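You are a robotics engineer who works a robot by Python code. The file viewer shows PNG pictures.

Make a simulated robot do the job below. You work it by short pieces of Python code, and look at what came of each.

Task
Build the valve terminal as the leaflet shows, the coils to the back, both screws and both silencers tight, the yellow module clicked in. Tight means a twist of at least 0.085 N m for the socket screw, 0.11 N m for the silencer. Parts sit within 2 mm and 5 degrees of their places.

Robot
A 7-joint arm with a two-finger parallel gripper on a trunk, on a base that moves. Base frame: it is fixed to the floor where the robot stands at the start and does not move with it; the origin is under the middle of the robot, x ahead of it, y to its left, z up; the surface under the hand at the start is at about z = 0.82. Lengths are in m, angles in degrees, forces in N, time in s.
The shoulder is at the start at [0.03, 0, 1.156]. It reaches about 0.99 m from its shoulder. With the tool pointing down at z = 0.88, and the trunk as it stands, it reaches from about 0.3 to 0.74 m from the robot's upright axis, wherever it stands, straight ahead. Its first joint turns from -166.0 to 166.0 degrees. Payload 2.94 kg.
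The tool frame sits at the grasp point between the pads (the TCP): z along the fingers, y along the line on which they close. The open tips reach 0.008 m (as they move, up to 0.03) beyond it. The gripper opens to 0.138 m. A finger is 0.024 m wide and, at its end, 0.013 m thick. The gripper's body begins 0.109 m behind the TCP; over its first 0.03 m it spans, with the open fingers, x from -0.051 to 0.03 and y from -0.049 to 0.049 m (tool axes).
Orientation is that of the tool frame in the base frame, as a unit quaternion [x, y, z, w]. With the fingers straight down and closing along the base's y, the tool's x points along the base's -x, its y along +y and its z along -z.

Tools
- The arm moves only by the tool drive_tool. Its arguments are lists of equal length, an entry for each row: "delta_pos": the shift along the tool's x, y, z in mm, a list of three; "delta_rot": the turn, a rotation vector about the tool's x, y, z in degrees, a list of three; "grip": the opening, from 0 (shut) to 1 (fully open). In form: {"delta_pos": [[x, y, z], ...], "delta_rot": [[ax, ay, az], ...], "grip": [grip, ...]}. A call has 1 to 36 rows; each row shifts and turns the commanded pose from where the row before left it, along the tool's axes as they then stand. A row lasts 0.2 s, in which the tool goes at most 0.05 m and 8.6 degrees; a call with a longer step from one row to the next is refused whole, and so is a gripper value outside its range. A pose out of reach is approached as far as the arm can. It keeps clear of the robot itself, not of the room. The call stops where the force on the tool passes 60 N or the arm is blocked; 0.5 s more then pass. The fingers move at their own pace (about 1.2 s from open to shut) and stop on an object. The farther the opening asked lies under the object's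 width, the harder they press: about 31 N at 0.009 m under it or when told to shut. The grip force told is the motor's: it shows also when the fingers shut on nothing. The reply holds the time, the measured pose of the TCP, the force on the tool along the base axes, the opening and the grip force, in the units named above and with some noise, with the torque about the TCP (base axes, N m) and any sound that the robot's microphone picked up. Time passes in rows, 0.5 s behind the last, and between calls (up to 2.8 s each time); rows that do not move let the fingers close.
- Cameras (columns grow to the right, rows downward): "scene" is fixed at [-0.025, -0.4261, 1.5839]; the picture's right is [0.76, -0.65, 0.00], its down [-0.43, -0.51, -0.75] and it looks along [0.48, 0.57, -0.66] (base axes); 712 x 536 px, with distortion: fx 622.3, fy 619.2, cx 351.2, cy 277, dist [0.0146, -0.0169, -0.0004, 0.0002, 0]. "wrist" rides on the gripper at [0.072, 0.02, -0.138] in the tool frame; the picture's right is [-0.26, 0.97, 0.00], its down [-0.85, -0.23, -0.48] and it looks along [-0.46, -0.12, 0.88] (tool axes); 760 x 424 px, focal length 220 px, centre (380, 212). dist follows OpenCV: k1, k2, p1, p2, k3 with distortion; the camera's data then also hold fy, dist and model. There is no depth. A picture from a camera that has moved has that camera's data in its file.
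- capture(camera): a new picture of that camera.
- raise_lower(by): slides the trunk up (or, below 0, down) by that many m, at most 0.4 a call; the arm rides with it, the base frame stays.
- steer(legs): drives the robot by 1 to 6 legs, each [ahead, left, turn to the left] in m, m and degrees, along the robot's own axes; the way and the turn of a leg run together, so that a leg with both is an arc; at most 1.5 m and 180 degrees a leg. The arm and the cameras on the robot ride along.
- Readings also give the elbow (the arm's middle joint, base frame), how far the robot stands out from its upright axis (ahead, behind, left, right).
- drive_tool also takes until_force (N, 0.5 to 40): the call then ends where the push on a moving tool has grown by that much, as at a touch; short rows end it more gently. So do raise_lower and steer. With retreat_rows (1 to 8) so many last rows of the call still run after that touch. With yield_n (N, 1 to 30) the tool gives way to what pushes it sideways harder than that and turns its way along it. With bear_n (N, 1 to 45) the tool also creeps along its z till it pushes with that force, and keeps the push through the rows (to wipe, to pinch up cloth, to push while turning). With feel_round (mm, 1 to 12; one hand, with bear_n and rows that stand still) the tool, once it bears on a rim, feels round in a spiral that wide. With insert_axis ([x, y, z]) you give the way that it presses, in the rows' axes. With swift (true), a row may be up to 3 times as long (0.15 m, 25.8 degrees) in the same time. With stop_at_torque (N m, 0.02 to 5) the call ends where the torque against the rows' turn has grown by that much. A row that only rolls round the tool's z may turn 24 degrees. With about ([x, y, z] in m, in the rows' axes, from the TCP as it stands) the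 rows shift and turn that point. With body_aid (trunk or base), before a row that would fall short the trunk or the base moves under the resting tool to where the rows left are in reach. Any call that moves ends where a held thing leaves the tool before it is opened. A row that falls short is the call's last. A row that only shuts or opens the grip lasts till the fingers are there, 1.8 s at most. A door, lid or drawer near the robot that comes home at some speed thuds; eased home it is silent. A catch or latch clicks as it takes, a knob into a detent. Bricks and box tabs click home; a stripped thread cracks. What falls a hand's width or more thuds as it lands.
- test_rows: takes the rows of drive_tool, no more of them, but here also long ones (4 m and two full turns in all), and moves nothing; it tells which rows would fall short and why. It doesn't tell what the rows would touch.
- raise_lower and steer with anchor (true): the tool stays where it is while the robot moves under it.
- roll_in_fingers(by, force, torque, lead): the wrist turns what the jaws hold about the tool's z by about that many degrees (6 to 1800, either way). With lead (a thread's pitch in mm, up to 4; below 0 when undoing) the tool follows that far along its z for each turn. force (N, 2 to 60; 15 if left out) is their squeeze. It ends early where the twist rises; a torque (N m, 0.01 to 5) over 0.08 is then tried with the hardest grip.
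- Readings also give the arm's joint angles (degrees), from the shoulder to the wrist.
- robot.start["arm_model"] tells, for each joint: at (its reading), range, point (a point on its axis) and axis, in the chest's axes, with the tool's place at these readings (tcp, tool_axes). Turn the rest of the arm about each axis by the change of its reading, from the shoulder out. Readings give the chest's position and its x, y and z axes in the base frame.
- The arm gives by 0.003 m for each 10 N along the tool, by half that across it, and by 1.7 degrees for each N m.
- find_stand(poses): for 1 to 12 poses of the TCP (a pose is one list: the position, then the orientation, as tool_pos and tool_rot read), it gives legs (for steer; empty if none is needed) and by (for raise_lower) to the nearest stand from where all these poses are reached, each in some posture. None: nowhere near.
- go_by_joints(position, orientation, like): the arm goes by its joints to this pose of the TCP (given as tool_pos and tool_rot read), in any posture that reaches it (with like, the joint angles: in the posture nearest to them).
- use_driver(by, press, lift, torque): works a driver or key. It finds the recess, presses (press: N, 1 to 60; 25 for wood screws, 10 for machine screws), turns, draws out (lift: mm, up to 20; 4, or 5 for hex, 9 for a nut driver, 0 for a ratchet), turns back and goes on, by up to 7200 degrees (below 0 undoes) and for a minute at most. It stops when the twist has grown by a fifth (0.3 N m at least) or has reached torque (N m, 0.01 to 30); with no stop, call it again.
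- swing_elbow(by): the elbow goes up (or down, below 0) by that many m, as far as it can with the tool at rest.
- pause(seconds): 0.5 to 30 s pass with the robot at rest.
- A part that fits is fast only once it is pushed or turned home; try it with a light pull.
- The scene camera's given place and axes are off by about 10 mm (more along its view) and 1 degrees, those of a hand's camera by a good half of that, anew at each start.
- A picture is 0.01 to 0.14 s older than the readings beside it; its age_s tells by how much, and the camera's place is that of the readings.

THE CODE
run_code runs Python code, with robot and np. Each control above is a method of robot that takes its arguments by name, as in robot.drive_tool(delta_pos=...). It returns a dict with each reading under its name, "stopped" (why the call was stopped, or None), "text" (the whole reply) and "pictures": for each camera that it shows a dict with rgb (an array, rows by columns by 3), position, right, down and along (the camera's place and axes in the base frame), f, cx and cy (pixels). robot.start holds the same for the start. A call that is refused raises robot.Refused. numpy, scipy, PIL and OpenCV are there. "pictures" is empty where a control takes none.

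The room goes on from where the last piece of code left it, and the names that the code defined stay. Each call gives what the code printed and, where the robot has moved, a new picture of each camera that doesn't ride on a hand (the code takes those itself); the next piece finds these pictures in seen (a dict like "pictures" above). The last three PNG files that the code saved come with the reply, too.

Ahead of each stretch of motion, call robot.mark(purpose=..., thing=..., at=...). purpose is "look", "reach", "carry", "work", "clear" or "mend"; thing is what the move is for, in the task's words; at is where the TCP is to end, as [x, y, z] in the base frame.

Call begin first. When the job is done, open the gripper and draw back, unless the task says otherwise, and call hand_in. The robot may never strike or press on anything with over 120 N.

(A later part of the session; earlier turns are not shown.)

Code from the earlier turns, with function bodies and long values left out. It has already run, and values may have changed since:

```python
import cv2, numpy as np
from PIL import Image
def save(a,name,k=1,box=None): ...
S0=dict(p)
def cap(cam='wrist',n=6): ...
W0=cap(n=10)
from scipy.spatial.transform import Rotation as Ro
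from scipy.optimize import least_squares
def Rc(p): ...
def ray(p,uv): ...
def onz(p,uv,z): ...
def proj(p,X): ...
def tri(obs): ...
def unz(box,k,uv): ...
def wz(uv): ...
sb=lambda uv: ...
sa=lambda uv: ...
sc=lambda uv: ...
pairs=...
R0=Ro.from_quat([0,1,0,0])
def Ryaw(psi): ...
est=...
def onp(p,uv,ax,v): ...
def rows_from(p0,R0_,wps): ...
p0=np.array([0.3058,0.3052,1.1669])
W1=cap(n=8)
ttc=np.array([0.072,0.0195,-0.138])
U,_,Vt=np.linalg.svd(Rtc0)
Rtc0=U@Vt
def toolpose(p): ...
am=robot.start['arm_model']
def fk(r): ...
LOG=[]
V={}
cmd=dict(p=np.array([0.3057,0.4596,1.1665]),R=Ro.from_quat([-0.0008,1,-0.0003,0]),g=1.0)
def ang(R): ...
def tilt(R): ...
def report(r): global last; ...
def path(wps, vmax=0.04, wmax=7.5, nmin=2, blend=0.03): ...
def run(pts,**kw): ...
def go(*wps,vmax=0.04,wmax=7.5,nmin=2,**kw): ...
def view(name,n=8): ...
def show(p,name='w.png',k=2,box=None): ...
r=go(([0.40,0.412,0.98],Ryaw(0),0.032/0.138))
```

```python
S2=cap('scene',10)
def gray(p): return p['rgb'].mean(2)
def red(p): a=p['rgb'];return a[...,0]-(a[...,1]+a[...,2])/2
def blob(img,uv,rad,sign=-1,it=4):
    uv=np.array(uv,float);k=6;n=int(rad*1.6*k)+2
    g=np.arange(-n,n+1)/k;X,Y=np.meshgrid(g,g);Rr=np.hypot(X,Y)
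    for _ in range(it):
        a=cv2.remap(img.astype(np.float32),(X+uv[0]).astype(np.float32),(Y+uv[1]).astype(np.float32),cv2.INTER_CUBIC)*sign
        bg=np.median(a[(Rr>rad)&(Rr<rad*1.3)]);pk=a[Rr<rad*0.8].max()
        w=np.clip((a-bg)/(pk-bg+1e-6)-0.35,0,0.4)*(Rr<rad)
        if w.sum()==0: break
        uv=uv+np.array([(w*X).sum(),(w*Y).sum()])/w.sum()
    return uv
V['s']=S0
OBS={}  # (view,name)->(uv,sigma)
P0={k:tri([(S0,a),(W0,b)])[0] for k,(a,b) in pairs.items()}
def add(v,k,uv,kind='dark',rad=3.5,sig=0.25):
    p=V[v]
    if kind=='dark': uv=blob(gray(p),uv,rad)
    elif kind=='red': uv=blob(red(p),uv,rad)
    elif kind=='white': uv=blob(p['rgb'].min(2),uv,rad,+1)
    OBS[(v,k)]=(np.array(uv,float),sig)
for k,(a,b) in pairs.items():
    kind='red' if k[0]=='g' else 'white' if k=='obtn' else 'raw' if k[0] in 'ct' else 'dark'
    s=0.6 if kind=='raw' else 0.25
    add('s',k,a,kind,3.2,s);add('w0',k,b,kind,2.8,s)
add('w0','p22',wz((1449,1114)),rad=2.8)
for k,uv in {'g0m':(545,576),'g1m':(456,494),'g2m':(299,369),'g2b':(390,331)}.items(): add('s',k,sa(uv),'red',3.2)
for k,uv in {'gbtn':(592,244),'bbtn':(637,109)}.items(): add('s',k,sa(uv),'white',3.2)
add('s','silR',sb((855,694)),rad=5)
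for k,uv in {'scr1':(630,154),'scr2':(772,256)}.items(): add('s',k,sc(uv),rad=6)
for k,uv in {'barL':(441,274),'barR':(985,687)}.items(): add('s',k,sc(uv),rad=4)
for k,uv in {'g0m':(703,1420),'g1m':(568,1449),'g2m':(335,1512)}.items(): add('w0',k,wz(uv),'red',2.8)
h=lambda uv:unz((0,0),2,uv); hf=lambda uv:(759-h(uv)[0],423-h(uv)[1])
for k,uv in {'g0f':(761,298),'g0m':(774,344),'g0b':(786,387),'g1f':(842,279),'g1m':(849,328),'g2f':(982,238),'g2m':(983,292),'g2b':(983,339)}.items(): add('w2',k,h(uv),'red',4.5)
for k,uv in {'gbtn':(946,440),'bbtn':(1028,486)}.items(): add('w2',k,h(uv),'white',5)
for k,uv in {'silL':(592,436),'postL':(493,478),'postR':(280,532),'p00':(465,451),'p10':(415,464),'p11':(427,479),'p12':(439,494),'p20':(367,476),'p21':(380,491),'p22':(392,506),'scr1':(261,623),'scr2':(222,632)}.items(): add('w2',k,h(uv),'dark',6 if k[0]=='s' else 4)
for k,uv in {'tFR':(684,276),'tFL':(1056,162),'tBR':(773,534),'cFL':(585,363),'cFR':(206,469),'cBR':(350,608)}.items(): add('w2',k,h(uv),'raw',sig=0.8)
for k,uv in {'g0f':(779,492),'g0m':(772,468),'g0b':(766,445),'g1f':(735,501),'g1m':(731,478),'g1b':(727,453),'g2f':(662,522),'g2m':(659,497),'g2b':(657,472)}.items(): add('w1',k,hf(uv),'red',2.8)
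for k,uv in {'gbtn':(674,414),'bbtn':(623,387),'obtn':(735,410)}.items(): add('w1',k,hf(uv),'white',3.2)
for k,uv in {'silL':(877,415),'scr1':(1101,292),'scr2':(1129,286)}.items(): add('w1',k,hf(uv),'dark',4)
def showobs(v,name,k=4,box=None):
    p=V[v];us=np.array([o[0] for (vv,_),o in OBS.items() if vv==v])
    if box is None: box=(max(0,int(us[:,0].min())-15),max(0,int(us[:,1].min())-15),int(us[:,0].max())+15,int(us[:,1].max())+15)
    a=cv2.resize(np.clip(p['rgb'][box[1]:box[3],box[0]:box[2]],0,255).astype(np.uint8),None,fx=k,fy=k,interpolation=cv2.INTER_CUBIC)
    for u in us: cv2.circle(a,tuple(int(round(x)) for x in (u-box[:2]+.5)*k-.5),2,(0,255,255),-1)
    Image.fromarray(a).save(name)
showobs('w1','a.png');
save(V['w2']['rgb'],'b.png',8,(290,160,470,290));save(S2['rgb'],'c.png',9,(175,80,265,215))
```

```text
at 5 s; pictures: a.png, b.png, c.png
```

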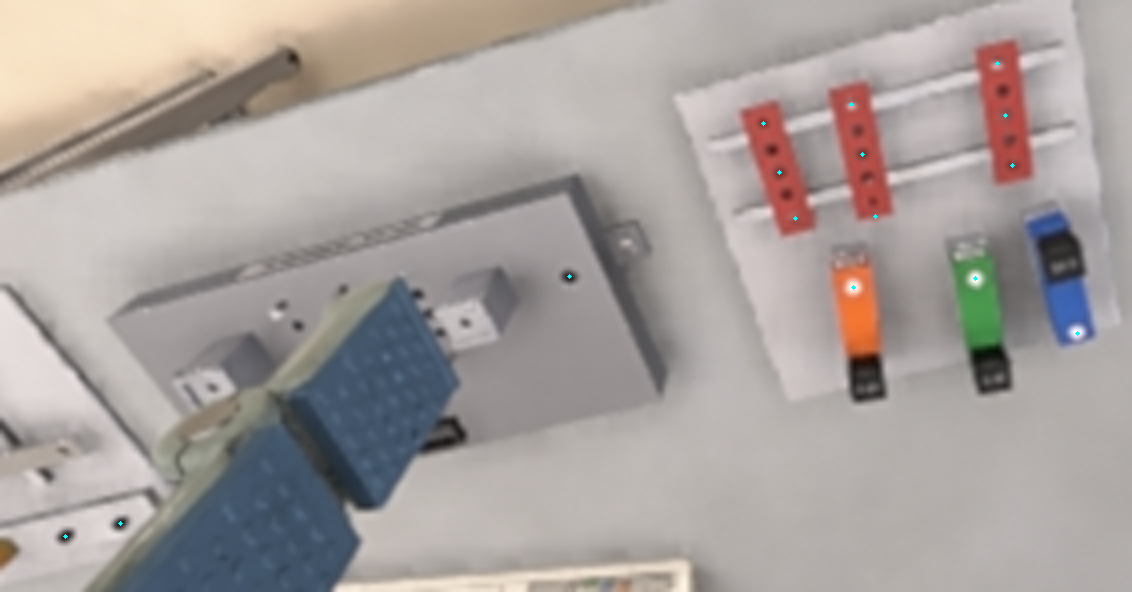

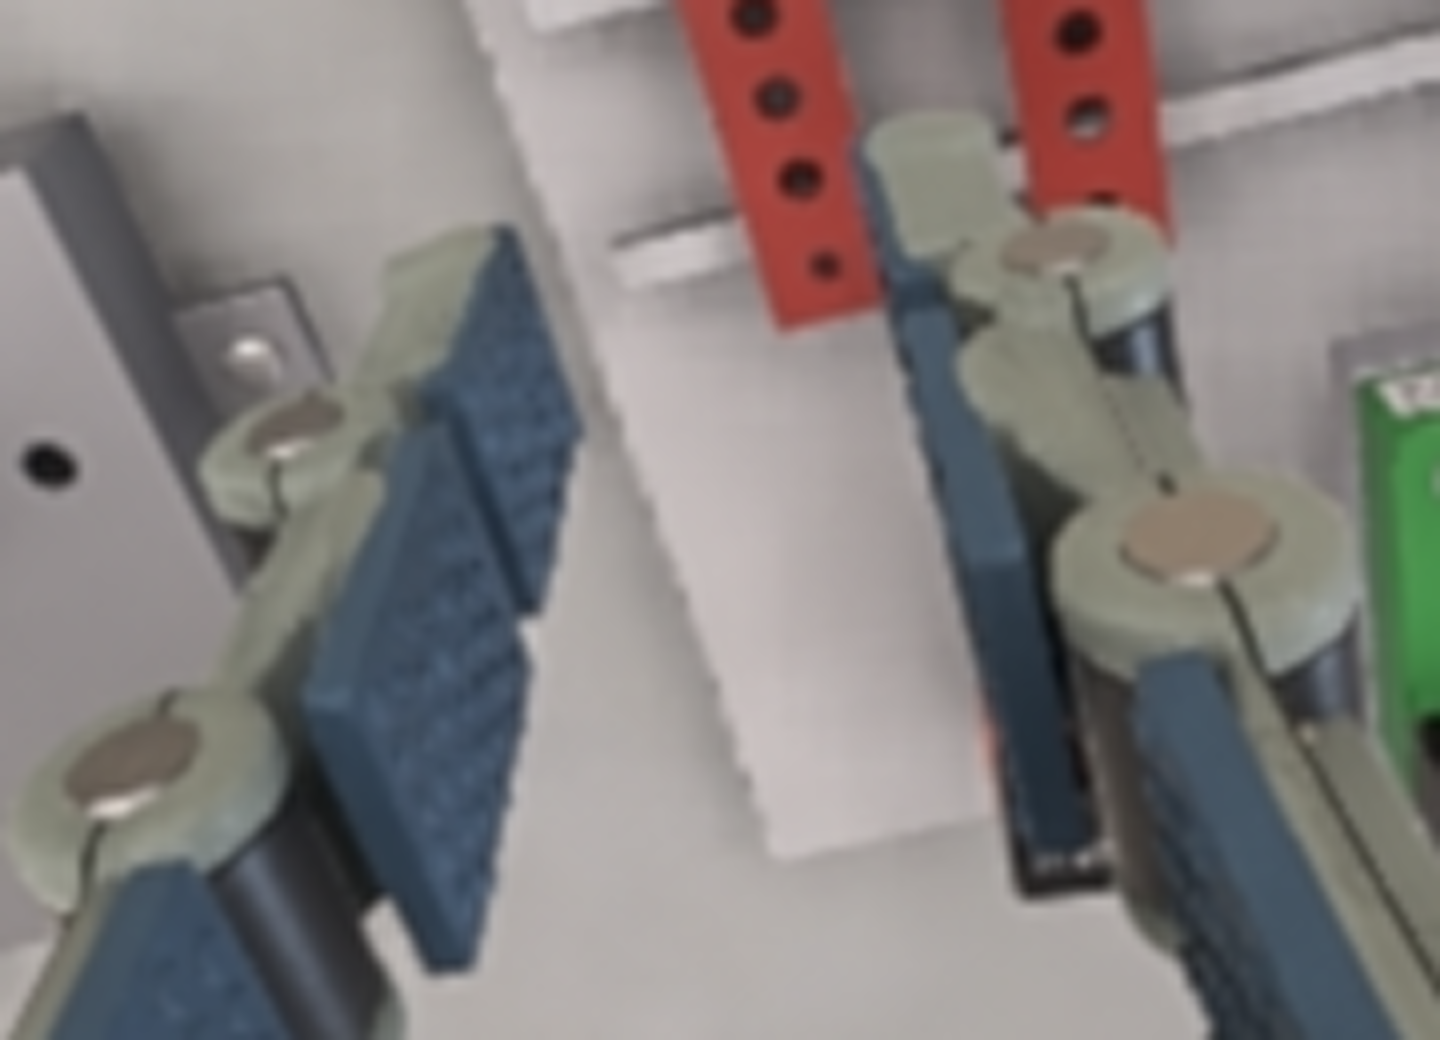

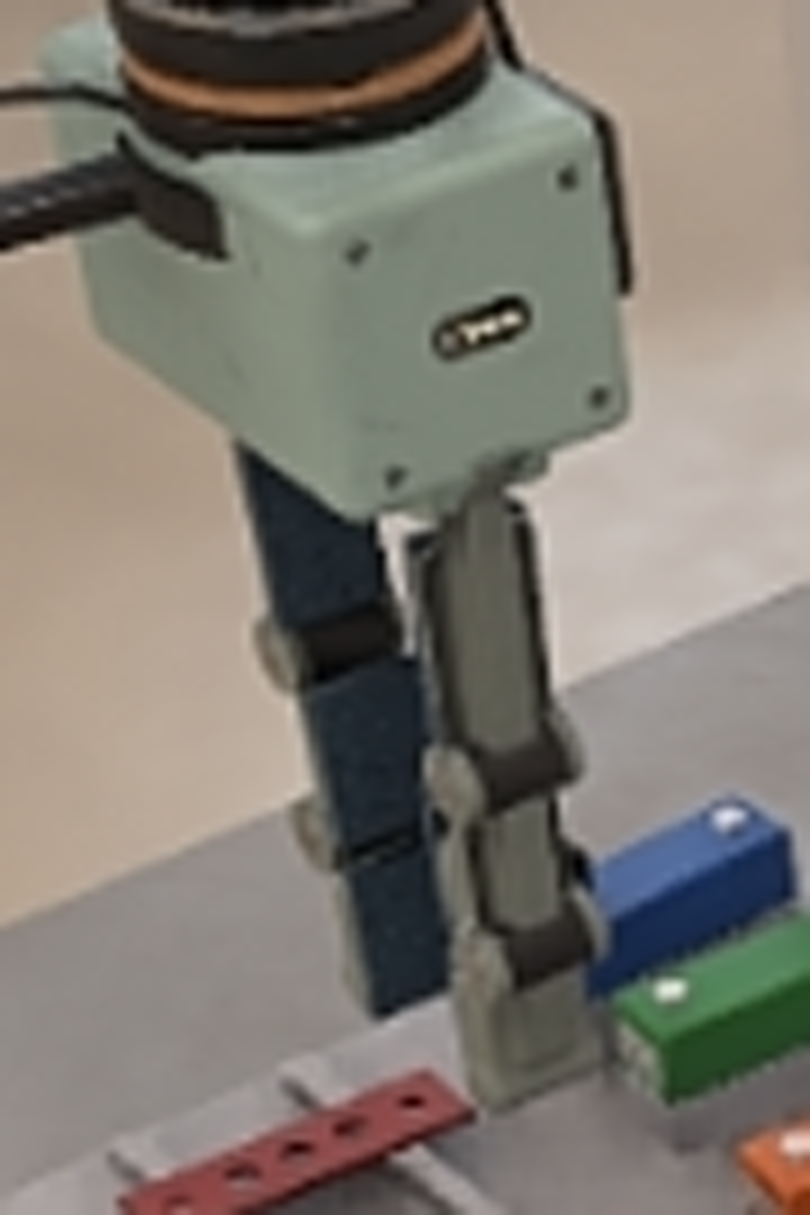

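```python
del OBS[('w1','g1b')]
add('w1','postL',OBS[('w1','silL')][0]+np.array([464-569,323-276])/4,rad=2.8)
add('w1','postR',OBS[('w1','silL')][0]+np.array([212-569,387-276])/4,rad=2.8)
add('w1','p20',OBS[('w1','silL')][0]+np.array([298-569,325-276])/4,rad=2.8)
def vpose(p):
    a,A=toolpose(p);b,B=fk(p['r']);c=np.array(p['r']['tool_pos']);Cc=Ro.from_quat(p['r']['tool_rot'])
    return (a+c+b*0.5)/2.5,Ro.concatenate([A,B,Cc]).mean()
def copper(p): a=p['rgb'];return a[...,0]-a[...,1]
FO=[] # (view, cam, feature, side, uv, sig)
for v,lst in {'w0':[('k1',1,unz((465,150),8,(595,260)),13),('k1',-1,unz((190,200),8,(328,410)),12),('k2',1,h((1247,457)),24),('k2',-1,h((340,632)),18)],
  'w2':[('k1',1,unz((290,160),8,(1057,245)),9),('k1',-1,unz((290,160),8,(295,422)),9),('k2',1,unz((290,160),8,(1198,535)),14),('k2',-1,unz((290,160),8,(135,765)),13)]}.items():
    for f,s,uv,rad in lst:
        u=blob(copper(V[v]),uv,rad);print(v,f,s,np.array(uv),u);FO.append((v,'w',f,s,u,0.4))
for f,uv in zip(['tp','tm'],[(712,130),(834,345)]): FO.append(('w0','w',f,-1,np.array(unz((190,200),8,uv)),0.5))
for f,uv in zip(['tp','tm'],[(121,148),(132,412)]): FO.append(('w0','w',f,1,np.array(unz((465,150),8,uv)),0.5))
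for f,uv in zip(['tp','tm'],[(513,223),(584,430)]): FO.append(('w2','w',f,-1,np.array(unz((290,160),8,uv)),0.5))
FO.append(('w2','w','tp',1,np.array(unz((290,160),8,(852,135))),0.8))
for f,uv in zip(['up','um'],[(130,828),(378,1085)]): FO.append(('w0','w',f,-1,np.array(unz((190,200),8,uv)),0.7))
for f,uv in zip(['up','um'],[(845,660),(778,1040)]): FO.append(('w0','w',f,1,np.array(unz((465,150),8,uv)),0.7))
for f,uv in zip(['up','um'],[(350,697),(472,968)]): FO.append(('w2','w',f,-1,np.array(unz((290,160),8,uv)),0.7))
for v,p,bx,k,d in (('w0',S0,(110,0),7,{('b0',0):(388,117),('b1',0):(614,54),('b2',0):(441,367),('b3',0):(657,302),('tp',1):(332,803),('tm',1):(436,766),('k1',-1):(682,932),('k2',-1):(645,716)}),
                   ('w2',S2,(175,80),9,{('b0',0):(357,251),('b1',0):(568,178),('b2',0):(395,476),('b3',0):(599,397),('tp',1):(375,1020),('k1',-1):(481,962),('k2',-1):(446,785)})):
    for (f,s),uv in d.items():
        u=np.array(unz(bx,k,uv))
        if f[0]=='b': u=blob(gray(p),u,3)
        FO.append((v,'s',f,s,u,0.25 if f[0]=='b' else 0.6))
PAR={'wm':np.zeros(6),'wf':np.zeros(1),'sm':np.zeros(6),'k1':np.array([.014,.016,-.035]),'k2':np.array([.014,.016,-.075]),'tw':np.array([.012]),'u':np.array([.0115,-.073]),'oo':np.zeros(1)}
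for i,x in enumerate([[.02,-.06,-.17],[-.02,-.06,-.17],[.02,-.06,-.12],[-.02,-.06,-.12]]): PAR['b%d'%i]=np.array(x)
def wcam(P,pos,R):
    M=R.as_matrix()@Ro.from_rotvec(P['wm'][3:]).as_matrix()@Rtc0
    return dict(position=pos+R.apply(ttc+P['wm'][:3]),right=M[:,0],down=M[:,1],along=M[:,2],f=219.5*(1+P['wf'][0]),cx=379.5,cy=211.5)
def scam(P):
    M=Ro.from_rotvec(P['sm'][3:]).as_matrix()@Rc(S0);d={k:v for k,v in S0.items() if k!='rgb'}
    d.update(position=S0['position']+P['sm'][:3],right=M[:,0],down=M[:,1],along=M[:,2]);return d
def tp(P,v):
    if 'vp' not in V[v]: V[v]['vp']=vpose(V[v])
    p,R=V[v]['vp'];d=P.get('d_'+v,np.zeros(6));return p+d[:3],Ro.from_rotvec(d[3:])*R
def cam(v,P=None):
    P=P or PAR
    return scam(P) if v=='s' else wcam(P,*tp(P,v))
def fpt(P,v,f,s):
    if f[0]=='b': return P[f]
    o=V[v]['r']['opening']/2+P['oo'][0];e=P['e_'+v][0]
    if f[0]=='k': return np.array([P[f][0],s*(o+P[f][1]),e+P[f][2]])
    sx=1 if f[1]=='p' else -1
    if f[0]=='t': return np.array([sx*P['tw'][0],s*o,e])
    return np.array([sx*P['u'][0],s*o,e+P['u'][1]])
PLANES=[['silL','silR','p00','p01','p02','p10','p11','p12','p20','p21','p22','cFL','cFR','cBL','cBR'],['postL','postR'],['g0f','g0m','g0b','g1f','g1m','g1b','g2f','g2m','g2b'],['obtn','gbtn','bbtn'],['tBR','tFR','tFL'],['scr1','scr2'],['barL','barR']]
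def BA(verbose=True):
    from scipy.sparse import lil_matrix
    cnt={}
    for (v,k) in OBS: cnt.setdefault(k,[]).append(v)
    names=[k for k in cnt if len(cnt[k])>1]
    views=sorted({v for v,k in OBS if k in names}|{f[0] for f in FO})
    for v in views:
        if v!='s': PAR.setdefault('d_'+v,np.zeros(6))
    for f in FO: PAR.setdefault('e_'+f[0],np.array([0.02]))
    for k in names:
        if 'X_'+k not in PAR: PAR['X_'+k]=tri([(cam(v),OBS[(v,k)][0]) for v in cnt[k]])[0]
    keys=list(PAR);sz=np.cumsum([0]+[len(PAR[k]) for k in keys])
    un=lambda x:{k:x[sz[i]:sz[i+1]] for i,k in enumerate(keys)}
    byv={v:[k for k in names if (v,k) in OBS] for v in views}
    def res(x,det=False):
        P=un(x);out=[];lab=[];cs={v:cam(v,P) for v in set(views)|{'s'}}
        for v in views:
            if not byv[v]: continue
            e=proj(cs[v],np.array([P['X_'+k] for k in byv[v]]))-np.array([OBS[(v,k)][0] for k in byv[v]])
            out.append((e/np.array([OBS[(v,k)][1] for k in byv[v]])[:,None]).ravel());lab+=[(v,k,ee) for k,ee in zip(byv[v],e)]
        tps={v:(lambda a:(a[0],a[1].as_matrix()))(tp(P,v)) for v in {f[0] for f in FO}}
        for v,c,f,s,uv,sg in FO:
            p,R=tps[v];e=proj(cs[v] if c=='w' else cs['s'],p+R@fpt(P,v,f,s))[0]-uv;out.append(e/sg);lab.append((v,c+f+str(s),e))
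        if det: return lab
        a=np.concatenate(out);a=a/(1+(a/2.5)**2)**0.25
        out=[a,P['wm'][:3]/0.005,P['wm'][3:]/0.01,P['wf']/0.003,P['sm'][:3]/0.012,P['sm'][3:]/0.018,(P['tw']-.012)/.0005,(P['e_w0']-.008)/.003,P['oo']/0.0007]
        for k in keys:
            if k[:2]=='d_': out+=[P[k][:3]/0.0006,P[k][3:]/0.0015]
        for pl in PLANES:
            z=np.array([P['X_'+k][2] for k in pl if 'X_'+k in P])
            if len(z)>1: out.append((z-z.mean())/0.0002)
        return np.concatenate(out)
    sol=least_squares(res,np.concatenate([PAR[k] for k in keys]),x_scale=0.001,method='trf',max_nfev=25)
    PAR.update({k:v.copy() for k,v in un(sol.x).items()})
    sd=un(np.sqrt(np.diag(np.linalg.pinv(sol.jac.T@sol.jac))))
    print('cost',sol.cost,len(sol.fun))
    print([(v,k,e.round(1).tolist()) for v,k,e in res(sol.x,True) if np.abs(e).max()>0.8])
    if verbose:
        for k in keys: print(k,(PAR[k]*1000).round(1),'+-',(sd[k]*1000).round(1))
BA()
```

```text
w0 k1 1 [538.9375 182.0625] [530.5683 201.7589]
w0 k1 -1 [230.5625 250.8125] [245.14   266.6843]
w0 k2 1 [623.25 228.25] [591.6119 257.6598]
w0 k2 -1 [169.75 315.75] [192.9544 334.3136]
w2 k1 1 [421.6875 190.1875] [431.3936 199.995 ]
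w2 k1 -1 [326.4375 212.3125] [342.4275 222.4719]
w2 k2 1 [439.3125 226.4375] [439.9496 253.3622]
w2 k2 -1 [306.4375 255.1875] [310.6845 280.0922]
cost 568.7660140176911 349
[('s', 'g0f', [0.5, 1.0]), ('s', 'g0b', [-0.3, 3.4]), ('s', 'g1f', [-3.8, -8.6]), ('s', 'g1b', [-0.2, 3.6]), ('s', 'g2f', [1.4, 3.1]), ('s', 'tFL', [-0.8, -0.7]), ('s', 'g0m', [-2.1, -3.8]), ('s', 'g2m', [0.1, 3.8]), ('s', 'g2b', [0.1, 3.8]), ('s', 'bbtn', [0.2, -1.3]), ('w0', 'g0f', [0.8, 0.0]), ('w0', 'g0b', [-0.1, -3.4]), ('w1', 'bbtn', [0.9, 0.2]), ('w2', 'cFR', [-0.4, 1.1]), ('w2', 'tFL', [-0.1, 0.9]), ('w0', 'wk11', [-0.0, -1.1]), ('w0', 'wk1-1', [0.0, -4.4]), ('w0', 'wk21', [17.1, 2.2]), ('w2', 'wk11', [-10.6, 5.8]), ('w2', 'wk1-1', [-7.3, 2.7]), ('w2', 'wk21', [0.0, -0.8]), ('w2', 'wk2-1', [8.4, -3.6]), ('w0', 'wtm-1', [-1.3, -0.6]), ('w0', 'wtm1', [0.4, -0.9]), ('w2', 'wtp-1', [-1.3, -0.1]), ('w2', 'wtm-1', [-1.2, 0.4]), ('w0', 'wup1', [-2.7, 0.5]), ('w0', 'wum1', [-2.8, 0.8]), ('w2', 'wup-1', [2.4, 0.4]), ('w2', 'wum-1', [2.3, 1.1]), ('w0', 'stp1', [-0.9, 0.7]), ('w0', 'stm1', [-1.0, 0.7]), ('w0', 'sk1-1', [6.2, -0.8]), ('w0', 'sk2-1', [8.3, -0.9]), ('w2', 'sk1-1', [3.4, -1.2]), ('w2', 'sk2-1', [5.4, -2.8])]
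wm [ -4.   -0.7   8.2  -0.9   2.8 -11.3] +- [0.4 0.3 2.6 1.5 2.4 1.8]
wf [-1.2] +- [2.4]
sm [  8.   -6.7  22.5 -16.1  28.7  -3.8] +- [2.9 3.6 3.7 2.1 2.8 2.2]
k1 [  1.9  11.1 -34.8] +- [0.5 0.5 0.8]
k2 [ -0.8  12.4 -77.4] +- [0.4 0.3 0.6]
tw [11.9] +- [0.2]
u [ 11.5 -73.8] +- [0.2 0.5]
oo [1.3] +- [0.3]
b0 [  21.6  -55.2 -172. ] +- [2.  3.9 3.3]
b1 [ -18.8  -57.4 -172.5] +- [2.2 4.  3.3]
b2 [  23.9  -59.4 -132.5] +- [2.2 4.3 3.5]
b3 [ -19.8  -55.1 -129.5] +- [2.4 4.4 3.5]
d_w0 [ 0.1 -0.2  1.1  0.2  0.3 -1.9] +- [0.5 0.5 0.5 1.2 1.1 1. ]
d_w1 [ 0.9 -0.6 -0.4  0.2 -1.8  0.4] +- [0.5 0.5 0.5 1.1 1.3 1. ]
d_w2 [-1.1  0.8 -0.7 -0.6 -0.6  1.1] +- [0.5 0.5 0.5 1.1 1.2 1. ]
e_w0 [6.5] +- [2.5]
e_w2 [27.] +- [2.6]
X_silL [447.4 282.8 849.4] +- [1.  0.8 2.9]
X_postL [443.1 232.5 886.4] +- [1.  0.8 2.8]
X_postR [447.8  72.4 886.4] +- [1.1 1.4 2.8]
X_p00 [436.1 192.2 849.4] +- [1.  1.  2.9]
X_p01 [450.4 192.8 849.3] +- [1.1 1.  2.9]
X_p02 [464.3 193.2 849.4] +- [1.2 1.1 2.9]
X_p10 [437.4 152.  849.4] +- [1.1 1.1 2.9]
X_p11 [451.4 152.5 849.4] +- [1.1 1.1 2.9]
X_p12 [465.4 152.8 849.4] +- [1.1 1.1 2.9]
X_p20 [438.5 111.9 849.5] +- [1.1 1.2 2.9]
X_p21 [452.5 112.4 849.5] +- [1.2 1.3 2.9]
X_g0f [386.2 417.2 847.8] +- [0.9 0.6 2.9]
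X_g0b [445.4 419.  847.8] +- [1.  0.6 2.9]
X_g1f [387.6 464.5 847.6] +- [0.9 0.7 2.9]
X_g1b [446.6 462.8 847.8] +- [1.1 0.9 2.9]
X_g2f [384.9 542.7 847.8] +- [0.9 0.9 2.9]
X_obtn [488.1 443.2 862.6] +- [1.1 0.8 2.9]
X_cFL [397.5 300.7 849.4] +- [1.1 1.  2.9]
X_cBL [546.  304.1 849.4] +- [1.7 1.4 2.9]
X_cBR [555.3   4.4 849.3] +- [1.7 1.9 2.9]
X_cFR [406.5   1.8 849.3] +- [1.4 1.8 2.9]
X_tBR [585.1 378.1 823.2] +- [1.9 1.3 3.1]
X_tFR [366.3 373.2 823.2] +- [1.1 0.9 3.1]
X_tFL [360.5 593.3 823.2] +- [1.2 1.4 3.1]
X_p22 [466.5 112.7 849.4] +- [1.2 1.3 2.9]
X_g0m [415.4 417.7 847.6] +- [0.9 0.6 2.9]
X_g1m [416.5 464.2 847.8] +- [0.9 0.7 2.9]
X_g2m [413.8 542.6 847.8] +- [1.  0.9 2.9]
X_g2b [443.  542.2 847.8] +- [1.  0.9 2.9]
X_gbtn [499.9 511.7 862.6] +- [1.2 0.9 2.9]
X_bbtn [552.2 564.7 862.6] +- [1.4 1.2 2.9]
X_scr1 [ 559.8 -101.   841.2] +- [1.7 2.1 3. ]
X_scr2 [ 561.1 -146.3  841.2] +- [1.7 2.3 3. ]
at 5 s; pictures: none, as the robot has not moved
```

```python
init={('w0','k1',1):(unz((465,150),8,(595,260)),13),('w0','k1',-1):(unz((190,200),8,(328,410)),12),('w0','k2',1):(h((1247,457)),24),('w0','k2',-1):(h((340,632)),18),
('w2','k1',1):(unz((290,160),8,(1057,245)),9),('w2','k1',-1):(unz((290,160),8,(295,422)),9),('w2','k2',1):(unz((290,160),8,(1198,535)),14),('w2','k2',-1):(unz((290,160),8,(135,765)),13)}
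for i,f in enumerate(FO):
    if f[1]=='w' and (f[0],f[2],f[3]) in init:
        uv,rad=init[(f[0],f[2],f[3])];u=blob(copper(V[f[0]]),uv,rad,+1);print(np.array(uv),u)
        FO[i]=f[:4]+(u if np.linalg.norm(u-uv)<1 else np.array(uv),0.4)
for k,uv in {'g0f':(454,624),'g0b':(635,529),'g1f':(364,539),'g1b':(548,453),'g2f':(209,412),'g0m':(545,576),'g1m':(456,494),'g2m':(299,370),'g2b':(390,331)}.items(): add('s',k,sa(uv),'raw',sig=0.4)
for k in ('g0f','g0b'): add('w0',k,pairs[k][1],'raw',sig=0.4)
BA()
```

```text
[538.9375 182.0625] [538.6941 181.9911]
[230.5625 250.8125] [228.877  251.1311]
[623.25 228.25] [622.7042 226.772 ]
[169.75 315.75] [169.3819 314.391 ]
[421.6875 190.1875] [425.6716 178.55  ]
[326.4375 212.3125] [324.6914 207.6815]
[439.3125 226.4375] [439.1496 226.2292]
[306.4375 255.1875] [304.0556 252.5918]
cost 58.48759999954326 349
[('w2', 'cFR', [-0.3, 1.1]), ('w2', 'wk21', [-0.2, 0.9]), ('w0', 'wtm-1', [-0.9, -0.5]), ('w2', 'wtp-1', [-1.0, -0.4]), ('w2', 'wtm-1', [-1.0, 0.1]), ('w0', 'wum-1', [-0.3, 1.2]), ('w0', 'wup1', [-1.6, 0.8]), ('w0', 'wum1', [-1.6, 1.3]), ('w2', 'wup-1', [2.5, -0.6]), ('w2', 'wum-1', [2.3, -0.0]), ('w2', 'sk1-1', [-0.5, 1.2])]
wm [ -4.1  -0.6   7.3   0.5   6.  -10.5] +- [0.4 0.2 2.6 1.2 2.3 1.2]
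wf [-1.9] +- [2.3]
sm [  7.1 -10.3  11.   -6.9  22.8  -0.5] +- [2.5 3.3 3.5 1.8 2.5 1.8]
k1 [ 12.8  12.9 -37. ] +- [0.3 0.3 0.6]
k2 [ 12.4  13.5 -78. ] +- [0.3 0.3 0.6]
tw [12.] +- [0.2]
u [ 11.5 -74.4] +- [0.2 0.4]
oo [1.6] +- [0.3]
b0 [  19.5  -46.9 -166.3] +- [1.8 3.7 3.1]
b1 [ -21.9  -47.9 -166.6] +- [2.  3.8 3.1]
b2 [  21.3  -49.9 -126. ] +- [1.9 4.1 3.3]
b3 [ -23.7  -44.1 -122.6] +- [2.2 4.2 3.4]
d_w0 [ 0.3 -0.4  0.1 -0.3 -0.8 -0.7] +- [0.5 0.5 0.5 1.2 1.1 1. ]
d_w1 [ 0.7 -0.   0.3  0.6 -1.8  0.2] +- [0.5 0.5 0.5 1.1 1.3 1. ]
d_w2 [-1.1  0.5 -0.4 -1.2  1.   0.1] +- [0.5 0.4 0.5 1.  1.1 1. ]
e_w0 [6.1] +- [2.5]
e_w2 [27.8] +- [2.5]
X_silL [445.5 282.8 851.8] +- [1.  0.7 2.8]
X_postL [441.3 232.6 888.5] +- [0.9 0.8 2.8]
X_postR [445.9  72.6 888.5] +- [1.  1.3 2.8]
X_p00 [434.3 192.3 851.9] +- [1.  0.9 2.8]
X_p01 [448.4 192.8 851.8] +- [1.  1.  2.8]
X_p02 [462.2 193.4 851.9] +- [1.1 1.  2.8]
X_p10 [435.4 152.2 851.9] +- [1.  1.1 2.8]
X_p11 [449.4 152.7 851.9] +- [1.  1.1 2.8]
X_p12 [463.3 153.1 851.8] +- [1.1 1.1 2.8]
X_p20 [436.5 112.2 851.9] +- [1.  1.2 2.8]
X_p21 [450.5 112.7 851.9] +- [1.  1.2 2.8]
X_g0f [387.  416.1 841.2] +- [0.9 0.6 2.9]
X_g0b [446.7 418.  841.2] +- [1.  0.6 2.9]
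X_g1f [388.3 465.  841.2] +- [0.9 0.6 2.9]
X_g1b [447.6 463.6 841.2] +- [1.1 0.8 2.9]
X_g2f [385.7 544.8 841.2] +- [0.9 0.8 2.9]
X_obtn [485.3 442.7 866.4] +- [1.1 0.7 2.9]
X_cFL [395.9 300.4 851.8] +- [1.1 0.9 2.8]
X_cBL [543.6 304.3 851.9] +- [1.7 1.3 2.8]
X_cBR [552.5   5.5 851.8] +- [1.6 1.8 2.8]
X_cFR [404.5   2.2 851.8] +- [1.2 1.7 2.8]
X_tBR [581.4 377.5 827.3] +- [1.8 1.1 3. ]
X_tFR [364.6 372.5 827.3] +- [1.1 0.9 3. ]
X_tFL [358.9 590.7 827.3] +- [1.1 1.3 3. ]
X_p22 [464.4 113.1 851.9] +- [1.1 1.2 2.8]
X_g0m [416.7 417.  841.2] +- [0.9 0.6 2.9]
X_g1m [417.9 464.4 841.2] +- [0.9 0.6 2.9]
X_g2m [415.2 544.6 841.2] +- [0.9 0.8 2.9]
X_g2b [445.2 544.1 841.2] +- [1.  0.8 2.9]
X_gbtn [496.9 510.3 866.4] +- [1.1 0.8 2.9]
X_bbtn [548.2 562.2 866.5] +- [1.3 1.  2.9]
X_scr1 [556.4 -99.2 844.1] +- [1.5 2.  3. ]
X_scr2 [ 557.6 -144.3  844.1] +- [1.5 2.1 3. ]
at 5 s; pictures: none, as the robot has not moved
```

```python
def fpt(P,v,f,s):
    if f[0]=='b': return P[f]
    o=V[v]['r']['opening']/2+P['oo'][0];e=P['e_'+v][0];ln=P['ln_'+v][0] if 'ln_'+v in P else 0
    if f[0]=='k': return np.array([P[f][0],s*(o+P[f][1]-ln*P[f][2]),e+P[f][2]])
    sx=1 if f[1]=='p' else -1
    if f[0]=='t': return np.array([sx*P['tw'][0],s*o,e])
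    return np.array([sx*P['u'][0],s*(o-ln*P['u'][1]),e+P['u'][1]])
PAR['ln_w2']=np.zeros(1)
robot.mark(purpose='reach',thing='first gasket',at=[0.4168,0.417,0.885])
r=go(([0.4168,0.417,0.885],Ryaw(1.8),0.032/0.138),vmax=0.03)
p=view('w3');S3=cap('scene',8)
show(p);save(p['rgb'],'b.png',8,(290,130,470,290));save(S3['rgb'],'c.png',8,(185,125,285,265))
```

```text
t 6.6 stop: None | cmd [0.4168 0.417  0.885 ] read [0.4158 0.4161 0.8829] fk [0.417  0.4175 0.8834]
   yaw cmd/read/fk 1.80 1.83 1.87 tilt [-0.    0.23] F [0.0, -0.9, -0.5] M [0.02, 0.02, 0.0] open 0.0317 gf 0.0 j [-21.3, 37.6, 15.9, 109.2, -16.5, 35.4, 45.8] chest [0.0007, 0.1547, 1.1563]
    {"joints allow a turn about the tool's z of": [190.0, -260.0]}
w3 cam-tool [0.4159 0.4157 0.8837] yaw 1.86 [-0.07  0.01]
at 7 s; pictures: scene, w.png, b.png, c.png
```

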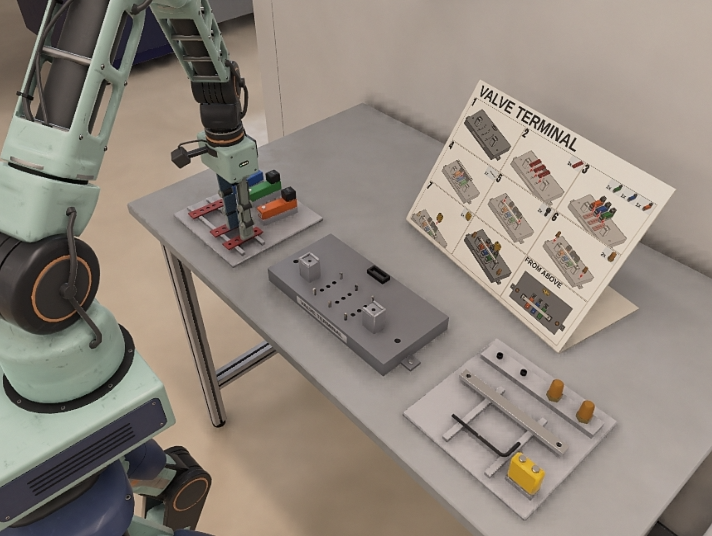

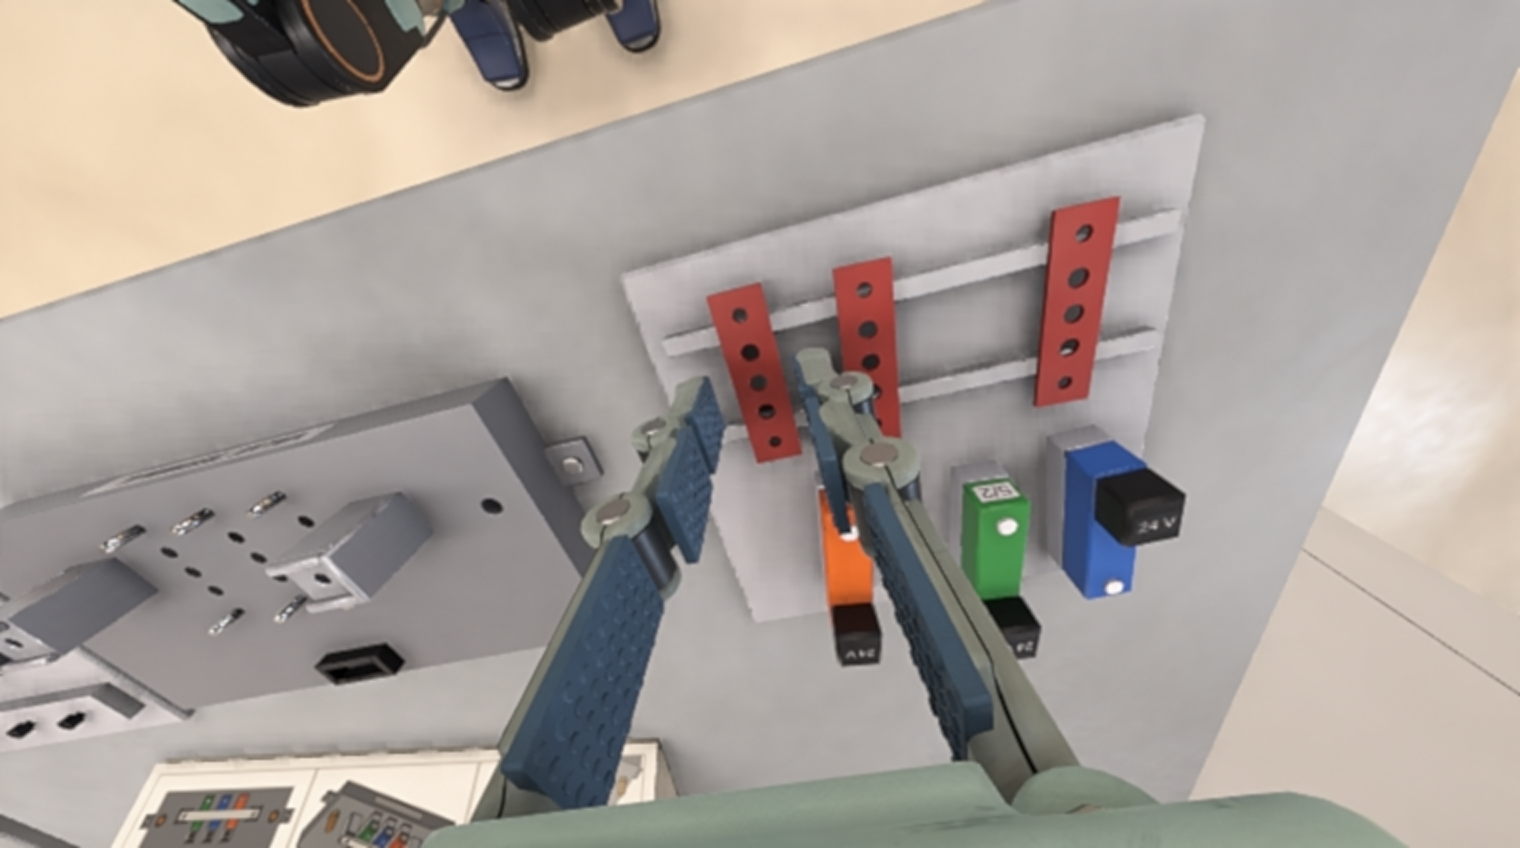

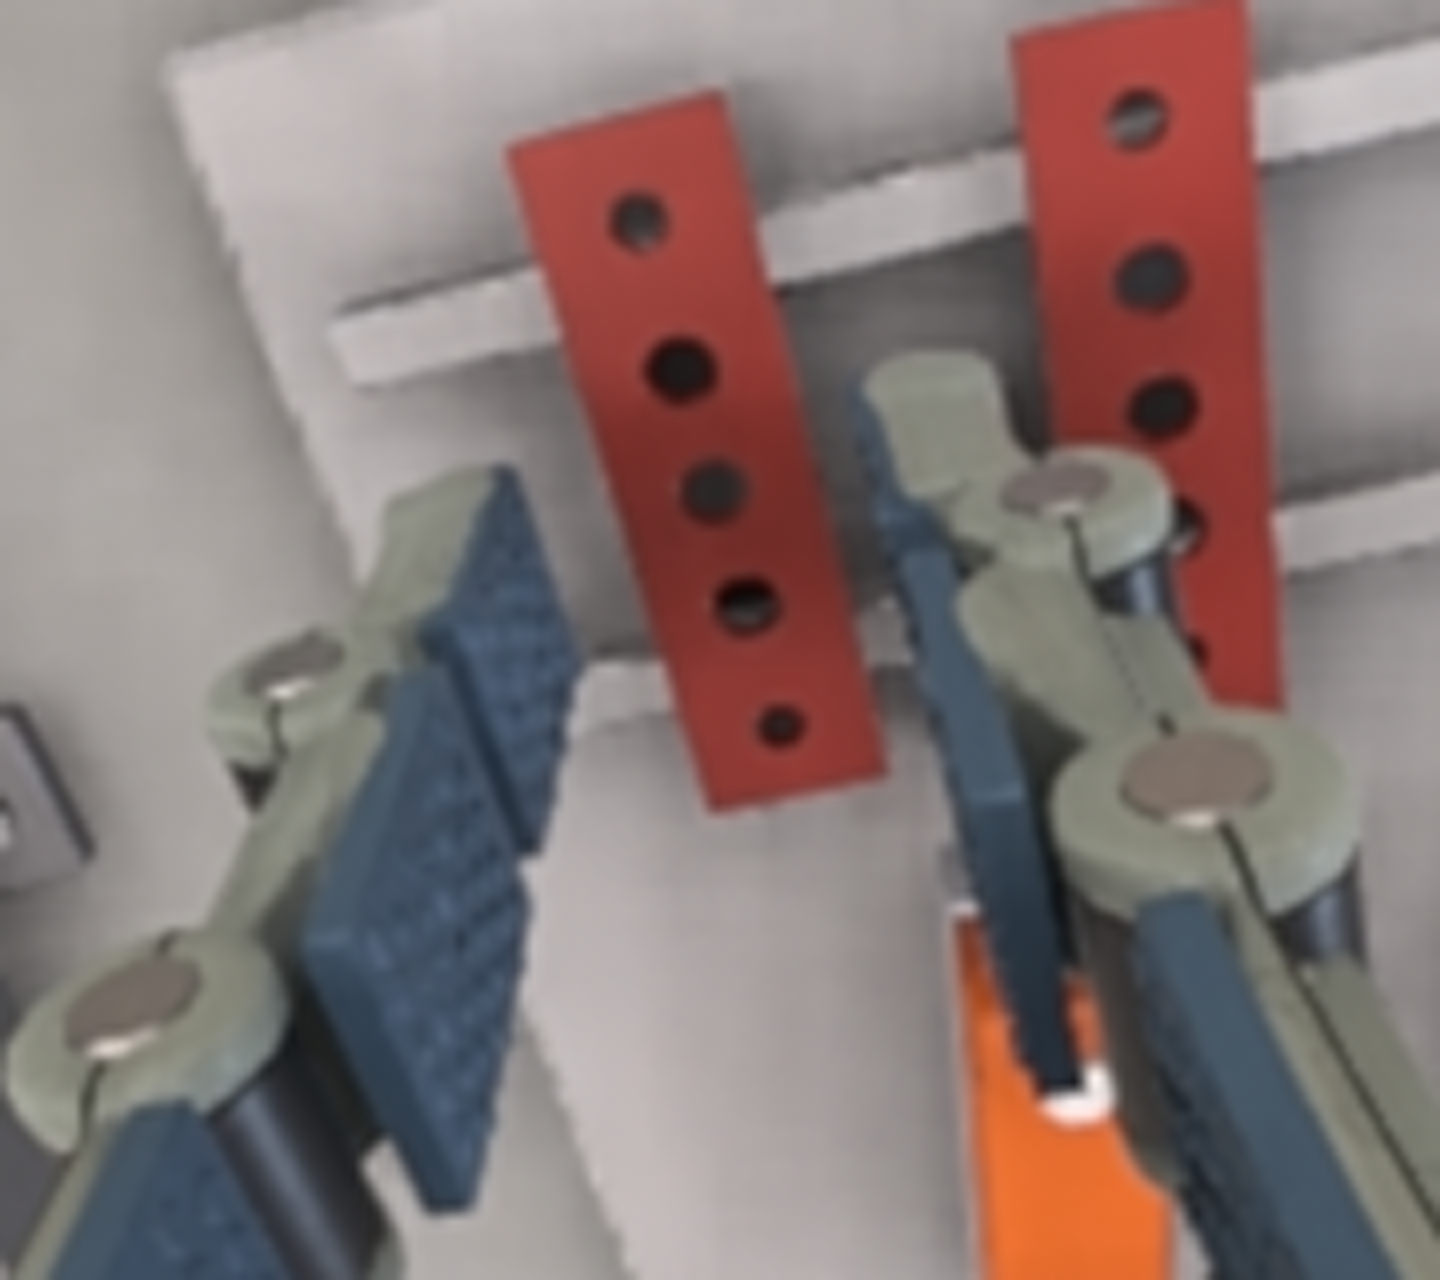

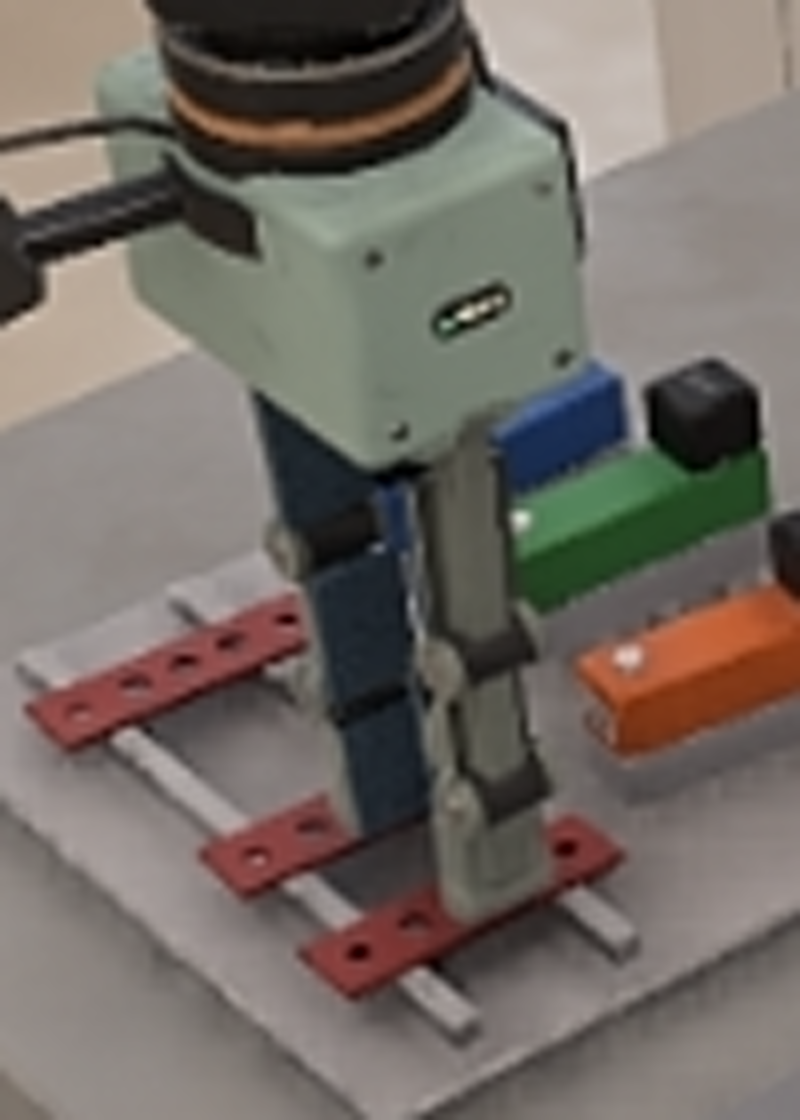

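```python
def X(k): return PAR['X_'+k]
def redn(p): a=p['rgb'];return (a[...,0]-(a[...,1]+a[...,2])/2)
RAD={'g':.0032,'p':.003,'s':.005,'b':.003,'o':.003}
def auto(v,names,maxd=2.5):
    c=cam(v)
    for k in names:
        uv=proj(c,X(k))[0];d=(X(k)-c['position'])@c['along']
        kind='white' if k.endswith('btn') else 'red' if k[0]=='g' else 'dark'
        rad=RAD[k[0]]*c['f']/d*1.1+1.8
        add(v,k,uv,kind,rad);e=OBS[(v,k)][0]-uv
        if np.linalg.norm(e)>maxd: del OBS[(v,k)];print('drop',k,e.round(1),end='; ')
        else: print(k,e.round(2),end='; ')
    print()
auto('w3','g0f g0m g0b g1f g1m g2f g2m g2b gbtn bbtn silL postL p00 p10 p11 p20 p21 p22 scr1 scr2'.split())
for k,uv in {'tFR':(621,275),'tFL':(1204,114),'tBR':(755,622),'cFL':(472,404)}.items(): add('w3',k,h(uv),'raw',sig=0.8)
for f in list(FO):
    if f[0]=='w2' and f[1]=='w': FO.append(('w3',)+f[1:])
PAR['ln_w3']=np.zeros(1)
for (f,s),uv in {('b0',0):(373,258),('b1',0):(541,188),('b2',0):(400,431),('b3',0):(563,358),('tp',1):(360,840)}.items():
    u=np.array(unz((185,125),8,uv));FO.append(('w3','s',f,s,blob(gray(S3),u,3) if f[0]=='b' else u,0.25 if f[0]=='b' else .6))
BA()
c=cam('w3');zg=X('g0m')[2]
cs=[onz(c,unz((290,130),8,uv),zg) for uv in [(505,145),(725,88),(889,773),(708,812)]]
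print(np.array(cs),[np.linalg.norm(cs[i]-cs[i-1]) for i in range(4)],np.mean(cs,0))
print(tp(PAR,'w3')[0])
cS=cam('s');zb=X('p11')[2]
for uv in [(358,418),(450,490),(543,566),(517,320),(609,388)]: print(onz(cS,sb(uv),zb))
for a,b in [((356,383),(251,513)),((448,458),(175,530)),((542,531),(103,549)),((607,358),(277,620)),((705,428),(212,631))]: print(tri([(cS,sb(a)),(c,h(b))]))
for uv in [(262,202),(329,161),(388,205),(645,500),(720,548),(786,503)]: print(onz(cS,sb(uv),X('postL')[2]+0.003))
```

```text
g0f [-0.61  1.95]; g0m [-0.61  1.57]; g0b [-0.81  1.26]; g1f [-0.75  1.73]; g1m [-0.88  1.67]; g2f [-1.13  1.99]; g2m [-1.3  2. ]; g2b [-1.33  1.58]; gbtn [-0.84  1.02]; bbtn [-1.57  0.64]; silL [0.13 1.28]; postL [0.45 1.48]; p00 [0.33 1.43]; p10 [0.44 1.31]; p11 [0.37 1.18]; p20 [0.66 1.36]; p21 [0.51 1.18]; p22 [0.72 1.06]; scr1 [0.7  0.54]; scr2 [0.92 0.49]; 
cost 65.65445371206526 431
[('s', 'cFR', [-0.2, -1.0]), ('w2', 'cFR', [-0.4, 1.0]), ('w2', 'bbtn', [-0.2, -0.8]), ('w0', 'wtm-1', [-0.9, -0.3]), ('w0', 'wtp1', [1.3, -0.8]), ('w0', 'wtm1', [1.3, -0.8]), ('w0', 'wup-1', [0.9, 0.6]), ('w0', 'wum-1', [0.1, 1.0]), ('w0', 'wum1', [-0.9, 1.0]), ('w0', 'sk2-1', [-1.0, 0.3]), ('w2', 'sk1-1', [-0.9, 0.8]), ('w3', 'sb10', [-1.3, 0.2])]
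wm [-4.8 -0.9  9.1  0.7  4.4 -9.4] +- [0.3 0.2 2.6 1.  1.8 1.1]
wf [-3.4] +- [2.1]
sm [  3.5  -9.7  14.5 -10.1  21.7  -3.7] +- [2.2 2.8 3.3 1.6 2.  1.6]
k1 [ 12.8  12.3 -36.6] +- [0.3 0.3 0.5]
k2 [ 13.1  11.8 -77.7] +- [0.3 0.3 0.5]
tw [11.9] +- [0.1]
u [ 11.4 -73.1] +- [0.2 0.4]
oo [0.9] +- [0.2]
b0 [  21.5  -50.4 -168.8] +- [1.3 2.4 2.9]
b1 [ -19.2  -53.2 -169.8] +- [1.4 2.6 2.9]
b2 [  24.3  -55.7 -129.6] +- [1.3 2.5 3. ]
b3 [ -20.6  -49.7 -126.1] +- [1.4 2.6 3. ]
d_w0 [ 0.3 -0.4  0.  -0.8 -1.2 -0.7] +- [0.4 0.5 0.5 1.1 1.  1. ]
d_w1 [ 1.  -0.2  0.   0.5 -2.1  0.3] +- [0.5 0.4 0.5 1.  1.2 0.9]
d_w2 [-0.6  0.1 -0.4 -1.2  0.9  0.3] +- [0.4 0.3 0.4 0.9 1.  0.8]
e_w0 [5.8] +- [2.5]
e_w2 [27.3] +- [2.5]
X_silL [446.7 282.1 850.8] +- [0.7 0.6 2.7]
X_postL [442.5 232.  887.4] +- [0.7 0.7 2.6]
X_postR [446.9  71.8 887.4] +- [0.8 1.1 2.7]
X_p00 [435.5 191.5 850.8] +- [0.7 0.8 2.7]
X_p01 [449.5 192.1 850.7] +- [0.8 0.8 2.7]
X_p02 [463.4 192.6 850.8] +- [0.8 0.8 2.7]
X_p10 [436.6 151.4 850.8] +- [0.7 0.9 2.7]
X_p11 [450.6 151.9 850.8] +- [0.8 0.9 2.7]
X_p12 [464.5 152.3 850.8] +- [0.8 0.9 2.7]
X_p20 [437.7 111.4 850.9] +- [0.8 1.  2.7]
X_p21 [451.6 111.9 850.8] +- [0.8 1.  2.7]
X_g0f [388.4 415.4 840.2] +- [0.6 0.4 2.7]
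X_g0b [448.  417.2 840.2] +- [0.7 0.5 2.7]
X_g1f [389.6 464.3 840.1] +- [0.6 0.5 2.7]
X_g1b [449.  462.9 840.2] +- [0.9 0.7 2.7]
X_g2f [387.2 544.2 840.2] +- [0.6 0.6 2.7]
X_obtn [486.9 442.1 865. ] +- [0.8 0.6 2.7]
X_cFL [397.2 300.3 850.7] +- [0.8 0.7 2.7]
X_cBL [545.2 303.5 850.8] +- [1.4 1.2 2.7]
X_cBR [553.9   4.1 850.7] +- [1.3 1.5 2.7]
X_cFR [405.5   1.4 850.7] +- [1.1 1.5 2.7]
X_tBR [582.8 376.5 827. ] +- [1.4 0.8 2.8]
X_tFR [365.3 371.4 827. ] +- [0.7 0.7 2.8]
X_tFL [359.7 589.4 827. ] +- [0.7 1.  2.8]
X_p22 [465.6 112.3 850.8] +- [0.8 1.  2.7]
X_g0m [418.  416.3 840.2] +- [0.6 0.4 2.7]
X_g1m [419.3 463.6 840.2] +- [0.6 0.5 2.7]
X_g2m [416.7 543.8 840.2] +- [0.7 0.6 2.7]
X_g2b [446.7 543.3 840.2] +- [0.7 0.7 2.7]
X_gbtn [498.6 509.8 865. ] +- [0.8 0.6 2.7]
X_bbtn [549.9 561.5 865. ] +- [1.  0.8 2.7]
X_scr1 [ 557.8 -101.1  842.9] +- [1.1 1.6 2.8]
X_scr2 [ 559.  -146.3  842.9] +- [1.2 1.7 2.8]
ln_w2 [23.3] +- [3.3]
ln_w3 [23.3] +- [3.3]
d_w3 [-0.7  0.4  0.3  0.3  0.  -0.3] +- [0.4 0.4 0.5 0.9 1.1 0.8]
e_w3 [27.4] +- [2.5]
[[0.3784 0.4046 0.8402]
 [0.378  0.4265 0.8402]
 [0.457  0.4282 0.8402]
 [0.4576 0.4065 0.8402]] [np.float64(0.07920688899765493), np.float64(0.021918594990214642), np.float64(0.07909217160876818), np.float64(0.02167717538124482)] [0.4178 0.4164 0.8402]
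[0.4154 0.4166 0.8836]
[0.4189 0.1909 0.8508]
[0.4206 0.1511 0.8508]
[0.4214 0.1115 0.8508]
[0.4796 0.1928 0.8508]
[0.4812 0.1532 0.8508]
(array([0.4193, 0.1913, 0.8641]), [np.float64(8.717145937435845e-05), np.float64(8.717145937432942e-05)])
(array([0.4202, 0.1509, 0.8639]), [np.float64(0.00010500416376665003), np.float64(0.000105004163766553)])
(array([0.4216, 0.1117, 0.8647]), [np.float64(0.00017393949819553462), np.float64(0.00017393949819570896)])
(array([0.4804, 0.1527, 0.8641]), [np.float64(0.00042646368637894795), np.float64(0.00042646368637891304)])
(array([0.4815, 0.1127, 0.864 ]), [np.float64(0.0004296514122966298), np.float64(0.0004296514122967373)])
[0.4296 0.2465 0.8904]
[0.4554 0.2483 0.8904]
[0.4563 0.2215 0.8904]
[0.4338 0.0833 0.8904]
[0.437  0.0572 0.8904]
[0.4611 0.058  0.8904]
at 7 s; pictures: none, as the robot has not moved
```

```python
G=lambda mm: mm/138.0
off=cmd['p']-tp(PAR,'w3')[0];print(off)
t=np.array([0.4180,0.4163,0.8402-0.004+0.0275])+off
robot.mark(purpose='reach',thing='first gasket',at=t.tolist())
pts=path([(t,Ryaw(1.7),G(32))],vmax=0.012)
pts+=[(t,Ryaw(1.7),G(15.5))]
r=run(pts)
p=view('w4');save(p['rgb'],'b.png',8,(290,130,470,290))
```

```text
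[0.0014 0.0004 0.0014]
t 12.7 stop: None | cmd [0.4194 0.4167 0.8651] read [0.4194 0.4179 0.8668] fk [0.4204 0.4181 0.8681]
   yaw cmd/read/fk 1.70 1.83 1.76 tilt [0.11 0.35] F [-0.3, -0.3, 3.0] M [0.0, 0.02, -0.01] open 0.015 gf 0.0 j [-21.9, 39.7, 15.0, 108.6, -17.1, 33.7, 46.2] chest [0.0005, 0.1546, 1.1563]
    {"joints allow a turn about the tool's z of": [190.0, -260.0]}
w4 cam-tool [0.4186 0.417  0.8677] yaw 1.80 [0.08 0.19]
at 13 s; pictures: scene, b.png
```

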